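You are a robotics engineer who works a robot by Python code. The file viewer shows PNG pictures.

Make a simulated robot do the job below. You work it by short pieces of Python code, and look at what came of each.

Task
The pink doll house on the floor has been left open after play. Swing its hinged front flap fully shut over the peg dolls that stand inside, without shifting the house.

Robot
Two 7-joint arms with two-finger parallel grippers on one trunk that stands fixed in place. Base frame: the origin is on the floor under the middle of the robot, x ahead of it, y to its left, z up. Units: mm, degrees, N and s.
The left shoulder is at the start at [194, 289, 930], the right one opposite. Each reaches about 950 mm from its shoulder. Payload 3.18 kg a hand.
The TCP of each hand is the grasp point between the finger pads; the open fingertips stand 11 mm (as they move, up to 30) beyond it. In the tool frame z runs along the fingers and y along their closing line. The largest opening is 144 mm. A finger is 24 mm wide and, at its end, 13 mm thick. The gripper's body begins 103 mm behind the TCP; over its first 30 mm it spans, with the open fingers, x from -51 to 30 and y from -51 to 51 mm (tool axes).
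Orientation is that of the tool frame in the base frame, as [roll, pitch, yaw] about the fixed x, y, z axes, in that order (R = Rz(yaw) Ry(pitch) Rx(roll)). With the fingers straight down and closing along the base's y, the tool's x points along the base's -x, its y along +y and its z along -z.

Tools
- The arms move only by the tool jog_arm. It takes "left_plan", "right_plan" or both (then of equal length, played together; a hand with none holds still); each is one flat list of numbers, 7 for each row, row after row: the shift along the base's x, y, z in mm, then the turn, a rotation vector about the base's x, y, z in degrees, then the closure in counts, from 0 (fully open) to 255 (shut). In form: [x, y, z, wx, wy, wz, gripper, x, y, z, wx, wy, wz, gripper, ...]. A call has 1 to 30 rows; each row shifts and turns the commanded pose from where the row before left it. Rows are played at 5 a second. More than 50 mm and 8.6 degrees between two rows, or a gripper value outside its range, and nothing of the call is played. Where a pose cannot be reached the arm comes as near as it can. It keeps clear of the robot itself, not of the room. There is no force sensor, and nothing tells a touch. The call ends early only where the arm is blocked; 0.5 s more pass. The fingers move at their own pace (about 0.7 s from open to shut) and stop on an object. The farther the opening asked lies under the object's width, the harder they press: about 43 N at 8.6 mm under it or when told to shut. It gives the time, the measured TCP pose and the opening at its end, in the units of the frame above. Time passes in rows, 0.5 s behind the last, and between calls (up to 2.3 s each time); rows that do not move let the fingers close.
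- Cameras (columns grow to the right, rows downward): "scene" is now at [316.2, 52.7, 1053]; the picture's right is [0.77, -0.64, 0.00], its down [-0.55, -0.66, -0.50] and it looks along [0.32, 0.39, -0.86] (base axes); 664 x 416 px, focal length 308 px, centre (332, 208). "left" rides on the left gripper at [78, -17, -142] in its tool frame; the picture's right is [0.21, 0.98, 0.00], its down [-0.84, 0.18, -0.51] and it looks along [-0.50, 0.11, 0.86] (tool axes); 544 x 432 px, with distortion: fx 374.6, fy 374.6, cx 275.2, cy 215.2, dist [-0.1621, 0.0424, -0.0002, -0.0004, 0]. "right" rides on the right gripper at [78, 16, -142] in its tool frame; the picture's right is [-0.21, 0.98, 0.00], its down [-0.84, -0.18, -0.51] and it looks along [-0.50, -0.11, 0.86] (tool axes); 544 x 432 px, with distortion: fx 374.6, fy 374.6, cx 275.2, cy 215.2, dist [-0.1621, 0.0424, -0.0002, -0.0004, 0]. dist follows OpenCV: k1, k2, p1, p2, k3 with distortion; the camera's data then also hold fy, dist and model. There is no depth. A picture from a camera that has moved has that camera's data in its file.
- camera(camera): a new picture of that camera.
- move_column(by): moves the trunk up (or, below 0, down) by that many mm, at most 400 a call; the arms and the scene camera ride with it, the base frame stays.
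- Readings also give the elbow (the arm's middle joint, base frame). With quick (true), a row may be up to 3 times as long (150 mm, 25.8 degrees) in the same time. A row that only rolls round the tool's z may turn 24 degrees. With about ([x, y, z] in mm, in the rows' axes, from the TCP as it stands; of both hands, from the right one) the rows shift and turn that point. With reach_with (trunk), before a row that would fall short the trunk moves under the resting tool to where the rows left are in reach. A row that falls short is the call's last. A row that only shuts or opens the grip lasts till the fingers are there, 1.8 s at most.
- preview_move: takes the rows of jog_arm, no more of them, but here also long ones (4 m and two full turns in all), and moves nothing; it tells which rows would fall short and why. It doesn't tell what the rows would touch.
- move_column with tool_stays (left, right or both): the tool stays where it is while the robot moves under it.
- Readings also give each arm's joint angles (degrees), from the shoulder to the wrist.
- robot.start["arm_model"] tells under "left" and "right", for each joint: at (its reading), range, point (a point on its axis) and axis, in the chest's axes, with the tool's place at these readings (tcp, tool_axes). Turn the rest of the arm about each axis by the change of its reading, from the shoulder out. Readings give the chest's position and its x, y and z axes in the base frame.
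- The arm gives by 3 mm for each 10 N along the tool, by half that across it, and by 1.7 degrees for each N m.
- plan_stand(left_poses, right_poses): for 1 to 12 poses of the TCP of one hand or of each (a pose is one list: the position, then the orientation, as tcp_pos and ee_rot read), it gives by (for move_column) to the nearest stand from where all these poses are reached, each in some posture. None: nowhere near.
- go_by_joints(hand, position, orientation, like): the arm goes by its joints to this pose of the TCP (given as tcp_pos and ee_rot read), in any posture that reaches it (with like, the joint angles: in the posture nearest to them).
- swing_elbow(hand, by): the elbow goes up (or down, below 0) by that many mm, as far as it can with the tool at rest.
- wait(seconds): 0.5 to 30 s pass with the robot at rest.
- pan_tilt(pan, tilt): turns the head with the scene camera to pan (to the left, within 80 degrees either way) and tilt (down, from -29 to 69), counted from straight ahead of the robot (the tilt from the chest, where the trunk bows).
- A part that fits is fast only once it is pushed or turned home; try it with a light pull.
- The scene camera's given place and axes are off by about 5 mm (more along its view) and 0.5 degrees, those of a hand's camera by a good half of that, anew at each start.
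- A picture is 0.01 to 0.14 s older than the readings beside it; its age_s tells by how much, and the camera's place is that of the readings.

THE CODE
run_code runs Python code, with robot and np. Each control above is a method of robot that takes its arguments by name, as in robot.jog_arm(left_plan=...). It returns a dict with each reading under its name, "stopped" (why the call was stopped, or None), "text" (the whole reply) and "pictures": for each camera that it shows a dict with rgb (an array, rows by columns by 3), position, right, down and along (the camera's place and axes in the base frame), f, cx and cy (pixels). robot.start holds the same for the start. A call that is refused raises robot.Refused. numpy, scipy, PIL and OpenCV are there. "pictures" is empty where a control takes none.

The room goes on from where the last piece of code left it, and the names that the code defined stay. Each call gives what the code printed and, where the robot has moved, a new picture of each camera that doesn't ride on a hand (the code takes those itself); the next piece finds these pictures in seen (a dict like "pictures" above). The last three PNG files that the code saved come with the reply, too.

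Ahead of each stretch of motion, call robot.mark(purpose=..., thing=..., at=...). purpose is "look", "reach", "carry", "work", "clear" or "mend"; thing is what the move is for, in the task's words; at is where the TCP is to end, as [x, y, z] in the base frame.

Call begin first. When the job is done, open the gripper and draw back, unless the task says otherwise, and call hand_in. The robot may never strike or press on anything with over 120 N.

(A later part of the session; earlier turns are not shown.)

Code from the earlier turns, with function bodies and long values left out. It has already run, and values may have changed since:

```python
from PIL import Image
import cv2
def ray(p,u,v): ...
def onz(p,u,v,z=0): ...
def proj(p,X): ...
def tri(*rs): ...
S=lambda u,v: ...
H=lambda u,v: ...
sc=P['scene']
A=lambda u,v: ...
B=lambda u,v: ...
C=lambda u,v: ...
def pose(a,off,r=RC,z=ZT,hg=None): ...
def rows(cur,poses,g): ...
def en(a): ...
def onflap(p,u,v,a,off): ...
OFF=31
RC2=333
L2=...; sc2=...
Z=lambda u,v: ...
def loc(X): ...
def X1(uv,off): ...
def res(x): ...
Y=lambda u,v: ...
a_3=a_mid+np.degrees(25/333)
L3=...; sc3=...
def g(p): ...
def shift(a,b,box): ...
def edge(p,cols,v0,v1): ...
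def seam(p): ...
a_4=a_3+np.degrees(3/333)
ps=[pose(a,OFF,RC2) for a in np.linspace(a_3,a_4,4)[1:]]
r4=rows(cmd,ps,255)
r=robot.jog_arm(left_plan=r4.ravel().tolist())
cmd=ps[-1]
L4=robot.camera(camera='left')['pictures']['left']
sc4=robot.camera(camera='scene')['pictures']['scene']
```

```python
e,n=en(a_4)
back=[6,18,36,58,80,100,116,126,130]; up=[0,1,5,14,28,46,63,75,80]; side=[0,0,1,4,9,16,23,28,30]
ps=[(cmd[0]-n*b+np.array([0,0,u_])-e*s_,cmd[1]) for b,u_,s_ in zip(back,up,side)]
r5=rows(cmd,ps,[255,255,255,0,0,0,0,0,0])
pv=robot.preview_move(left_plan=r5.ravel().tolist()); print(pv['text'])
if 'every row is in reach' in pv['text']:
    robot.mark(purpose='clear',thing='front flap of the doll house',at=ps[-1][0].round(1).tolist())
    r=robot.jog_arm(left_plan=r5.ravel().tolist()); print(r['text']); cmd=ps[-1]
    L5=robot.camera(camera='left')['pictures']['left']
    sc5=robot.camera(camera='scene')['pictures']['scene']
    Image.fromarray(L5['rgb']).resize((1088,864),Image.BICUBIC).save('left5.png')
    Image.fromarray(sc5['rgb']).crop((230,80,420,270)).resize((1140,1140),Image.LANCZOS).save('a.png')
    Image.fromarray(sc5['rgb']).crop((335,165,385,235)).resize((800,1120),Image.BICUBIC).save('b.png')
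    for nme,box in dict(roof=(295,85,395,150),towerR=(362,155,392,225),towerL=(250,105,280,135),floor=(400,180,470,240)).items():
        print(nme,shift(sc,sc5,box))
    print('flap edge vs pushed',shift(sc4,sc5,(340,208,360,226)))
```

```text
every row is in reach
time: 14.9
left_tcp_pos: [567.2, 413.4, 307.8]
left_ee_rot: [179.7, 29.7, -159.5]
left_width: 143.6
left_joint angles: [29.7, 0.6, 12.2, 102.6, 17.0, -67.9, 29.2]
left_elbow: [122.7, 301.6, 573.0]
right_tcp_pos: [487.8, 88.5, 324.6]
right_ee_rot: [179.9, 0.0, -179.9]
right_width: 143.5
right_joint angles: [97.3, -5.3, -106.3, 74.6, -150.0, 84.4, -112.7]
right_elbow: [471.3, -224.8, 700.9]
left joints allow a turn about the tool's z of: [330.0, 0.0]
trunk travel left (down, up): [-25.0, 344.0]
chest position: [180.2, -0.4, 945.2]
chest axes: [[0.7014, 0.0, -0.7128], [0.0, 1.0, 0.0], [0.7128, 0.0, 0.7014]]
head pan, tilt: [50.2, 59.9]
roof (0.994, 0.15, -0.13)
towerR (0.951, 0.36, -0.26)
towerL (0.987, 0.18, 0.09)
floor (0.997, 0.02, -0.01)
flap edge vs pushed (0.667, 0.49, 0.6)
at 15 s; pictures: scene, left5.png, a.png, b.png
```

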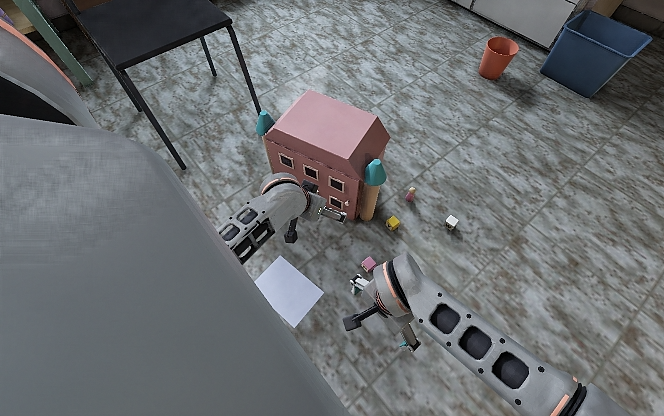

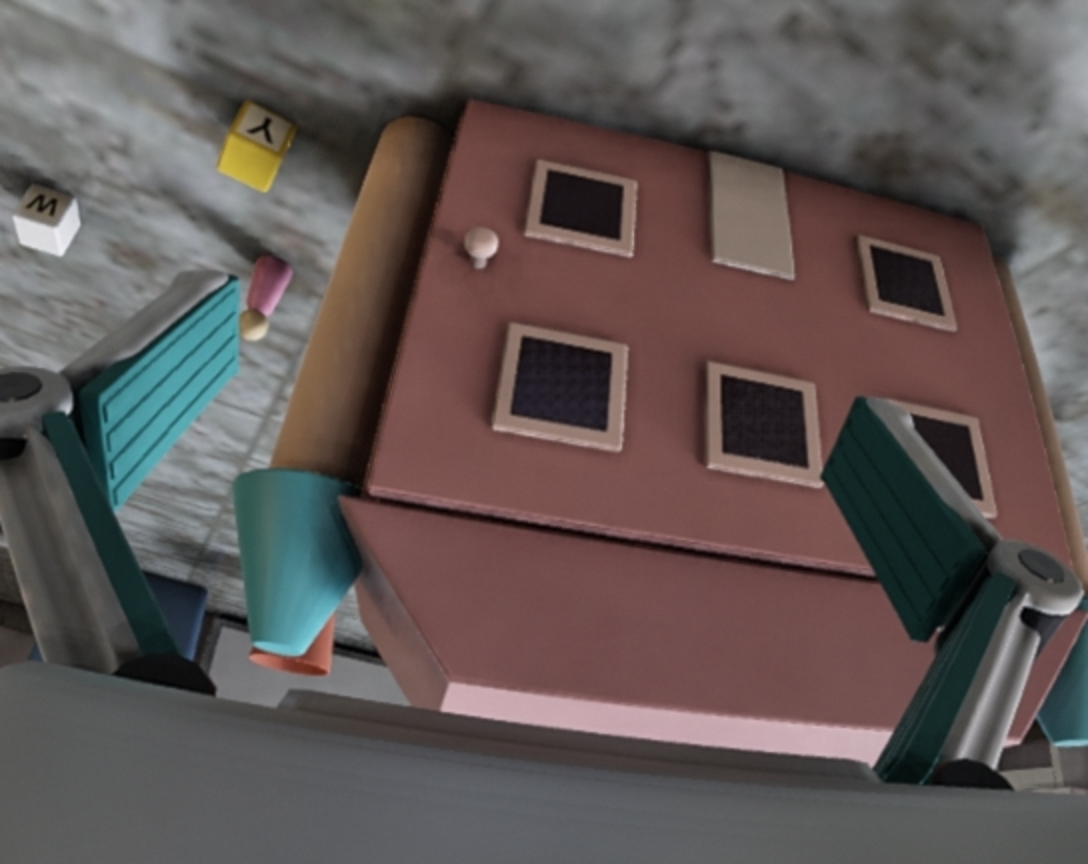

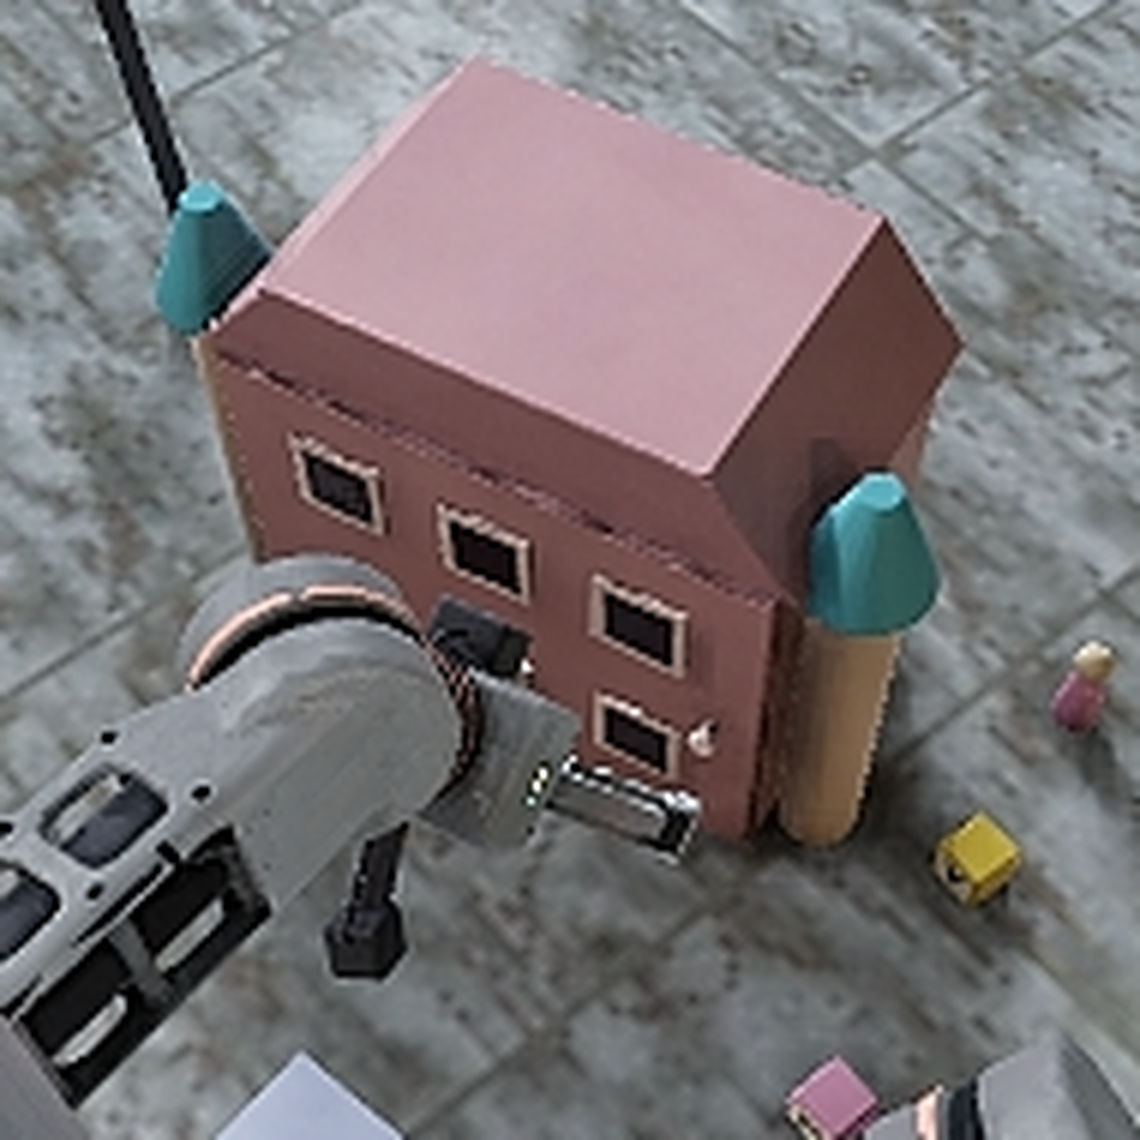

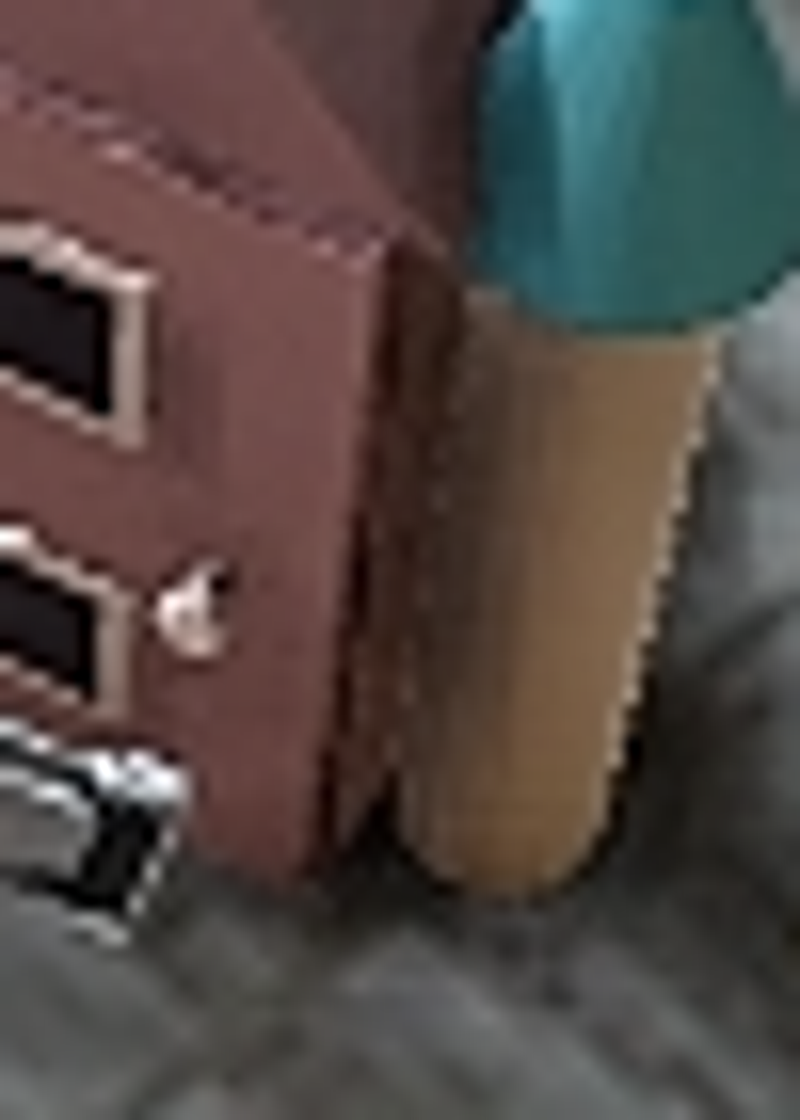

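Request:
hand_in()

```text
Handed in.
```

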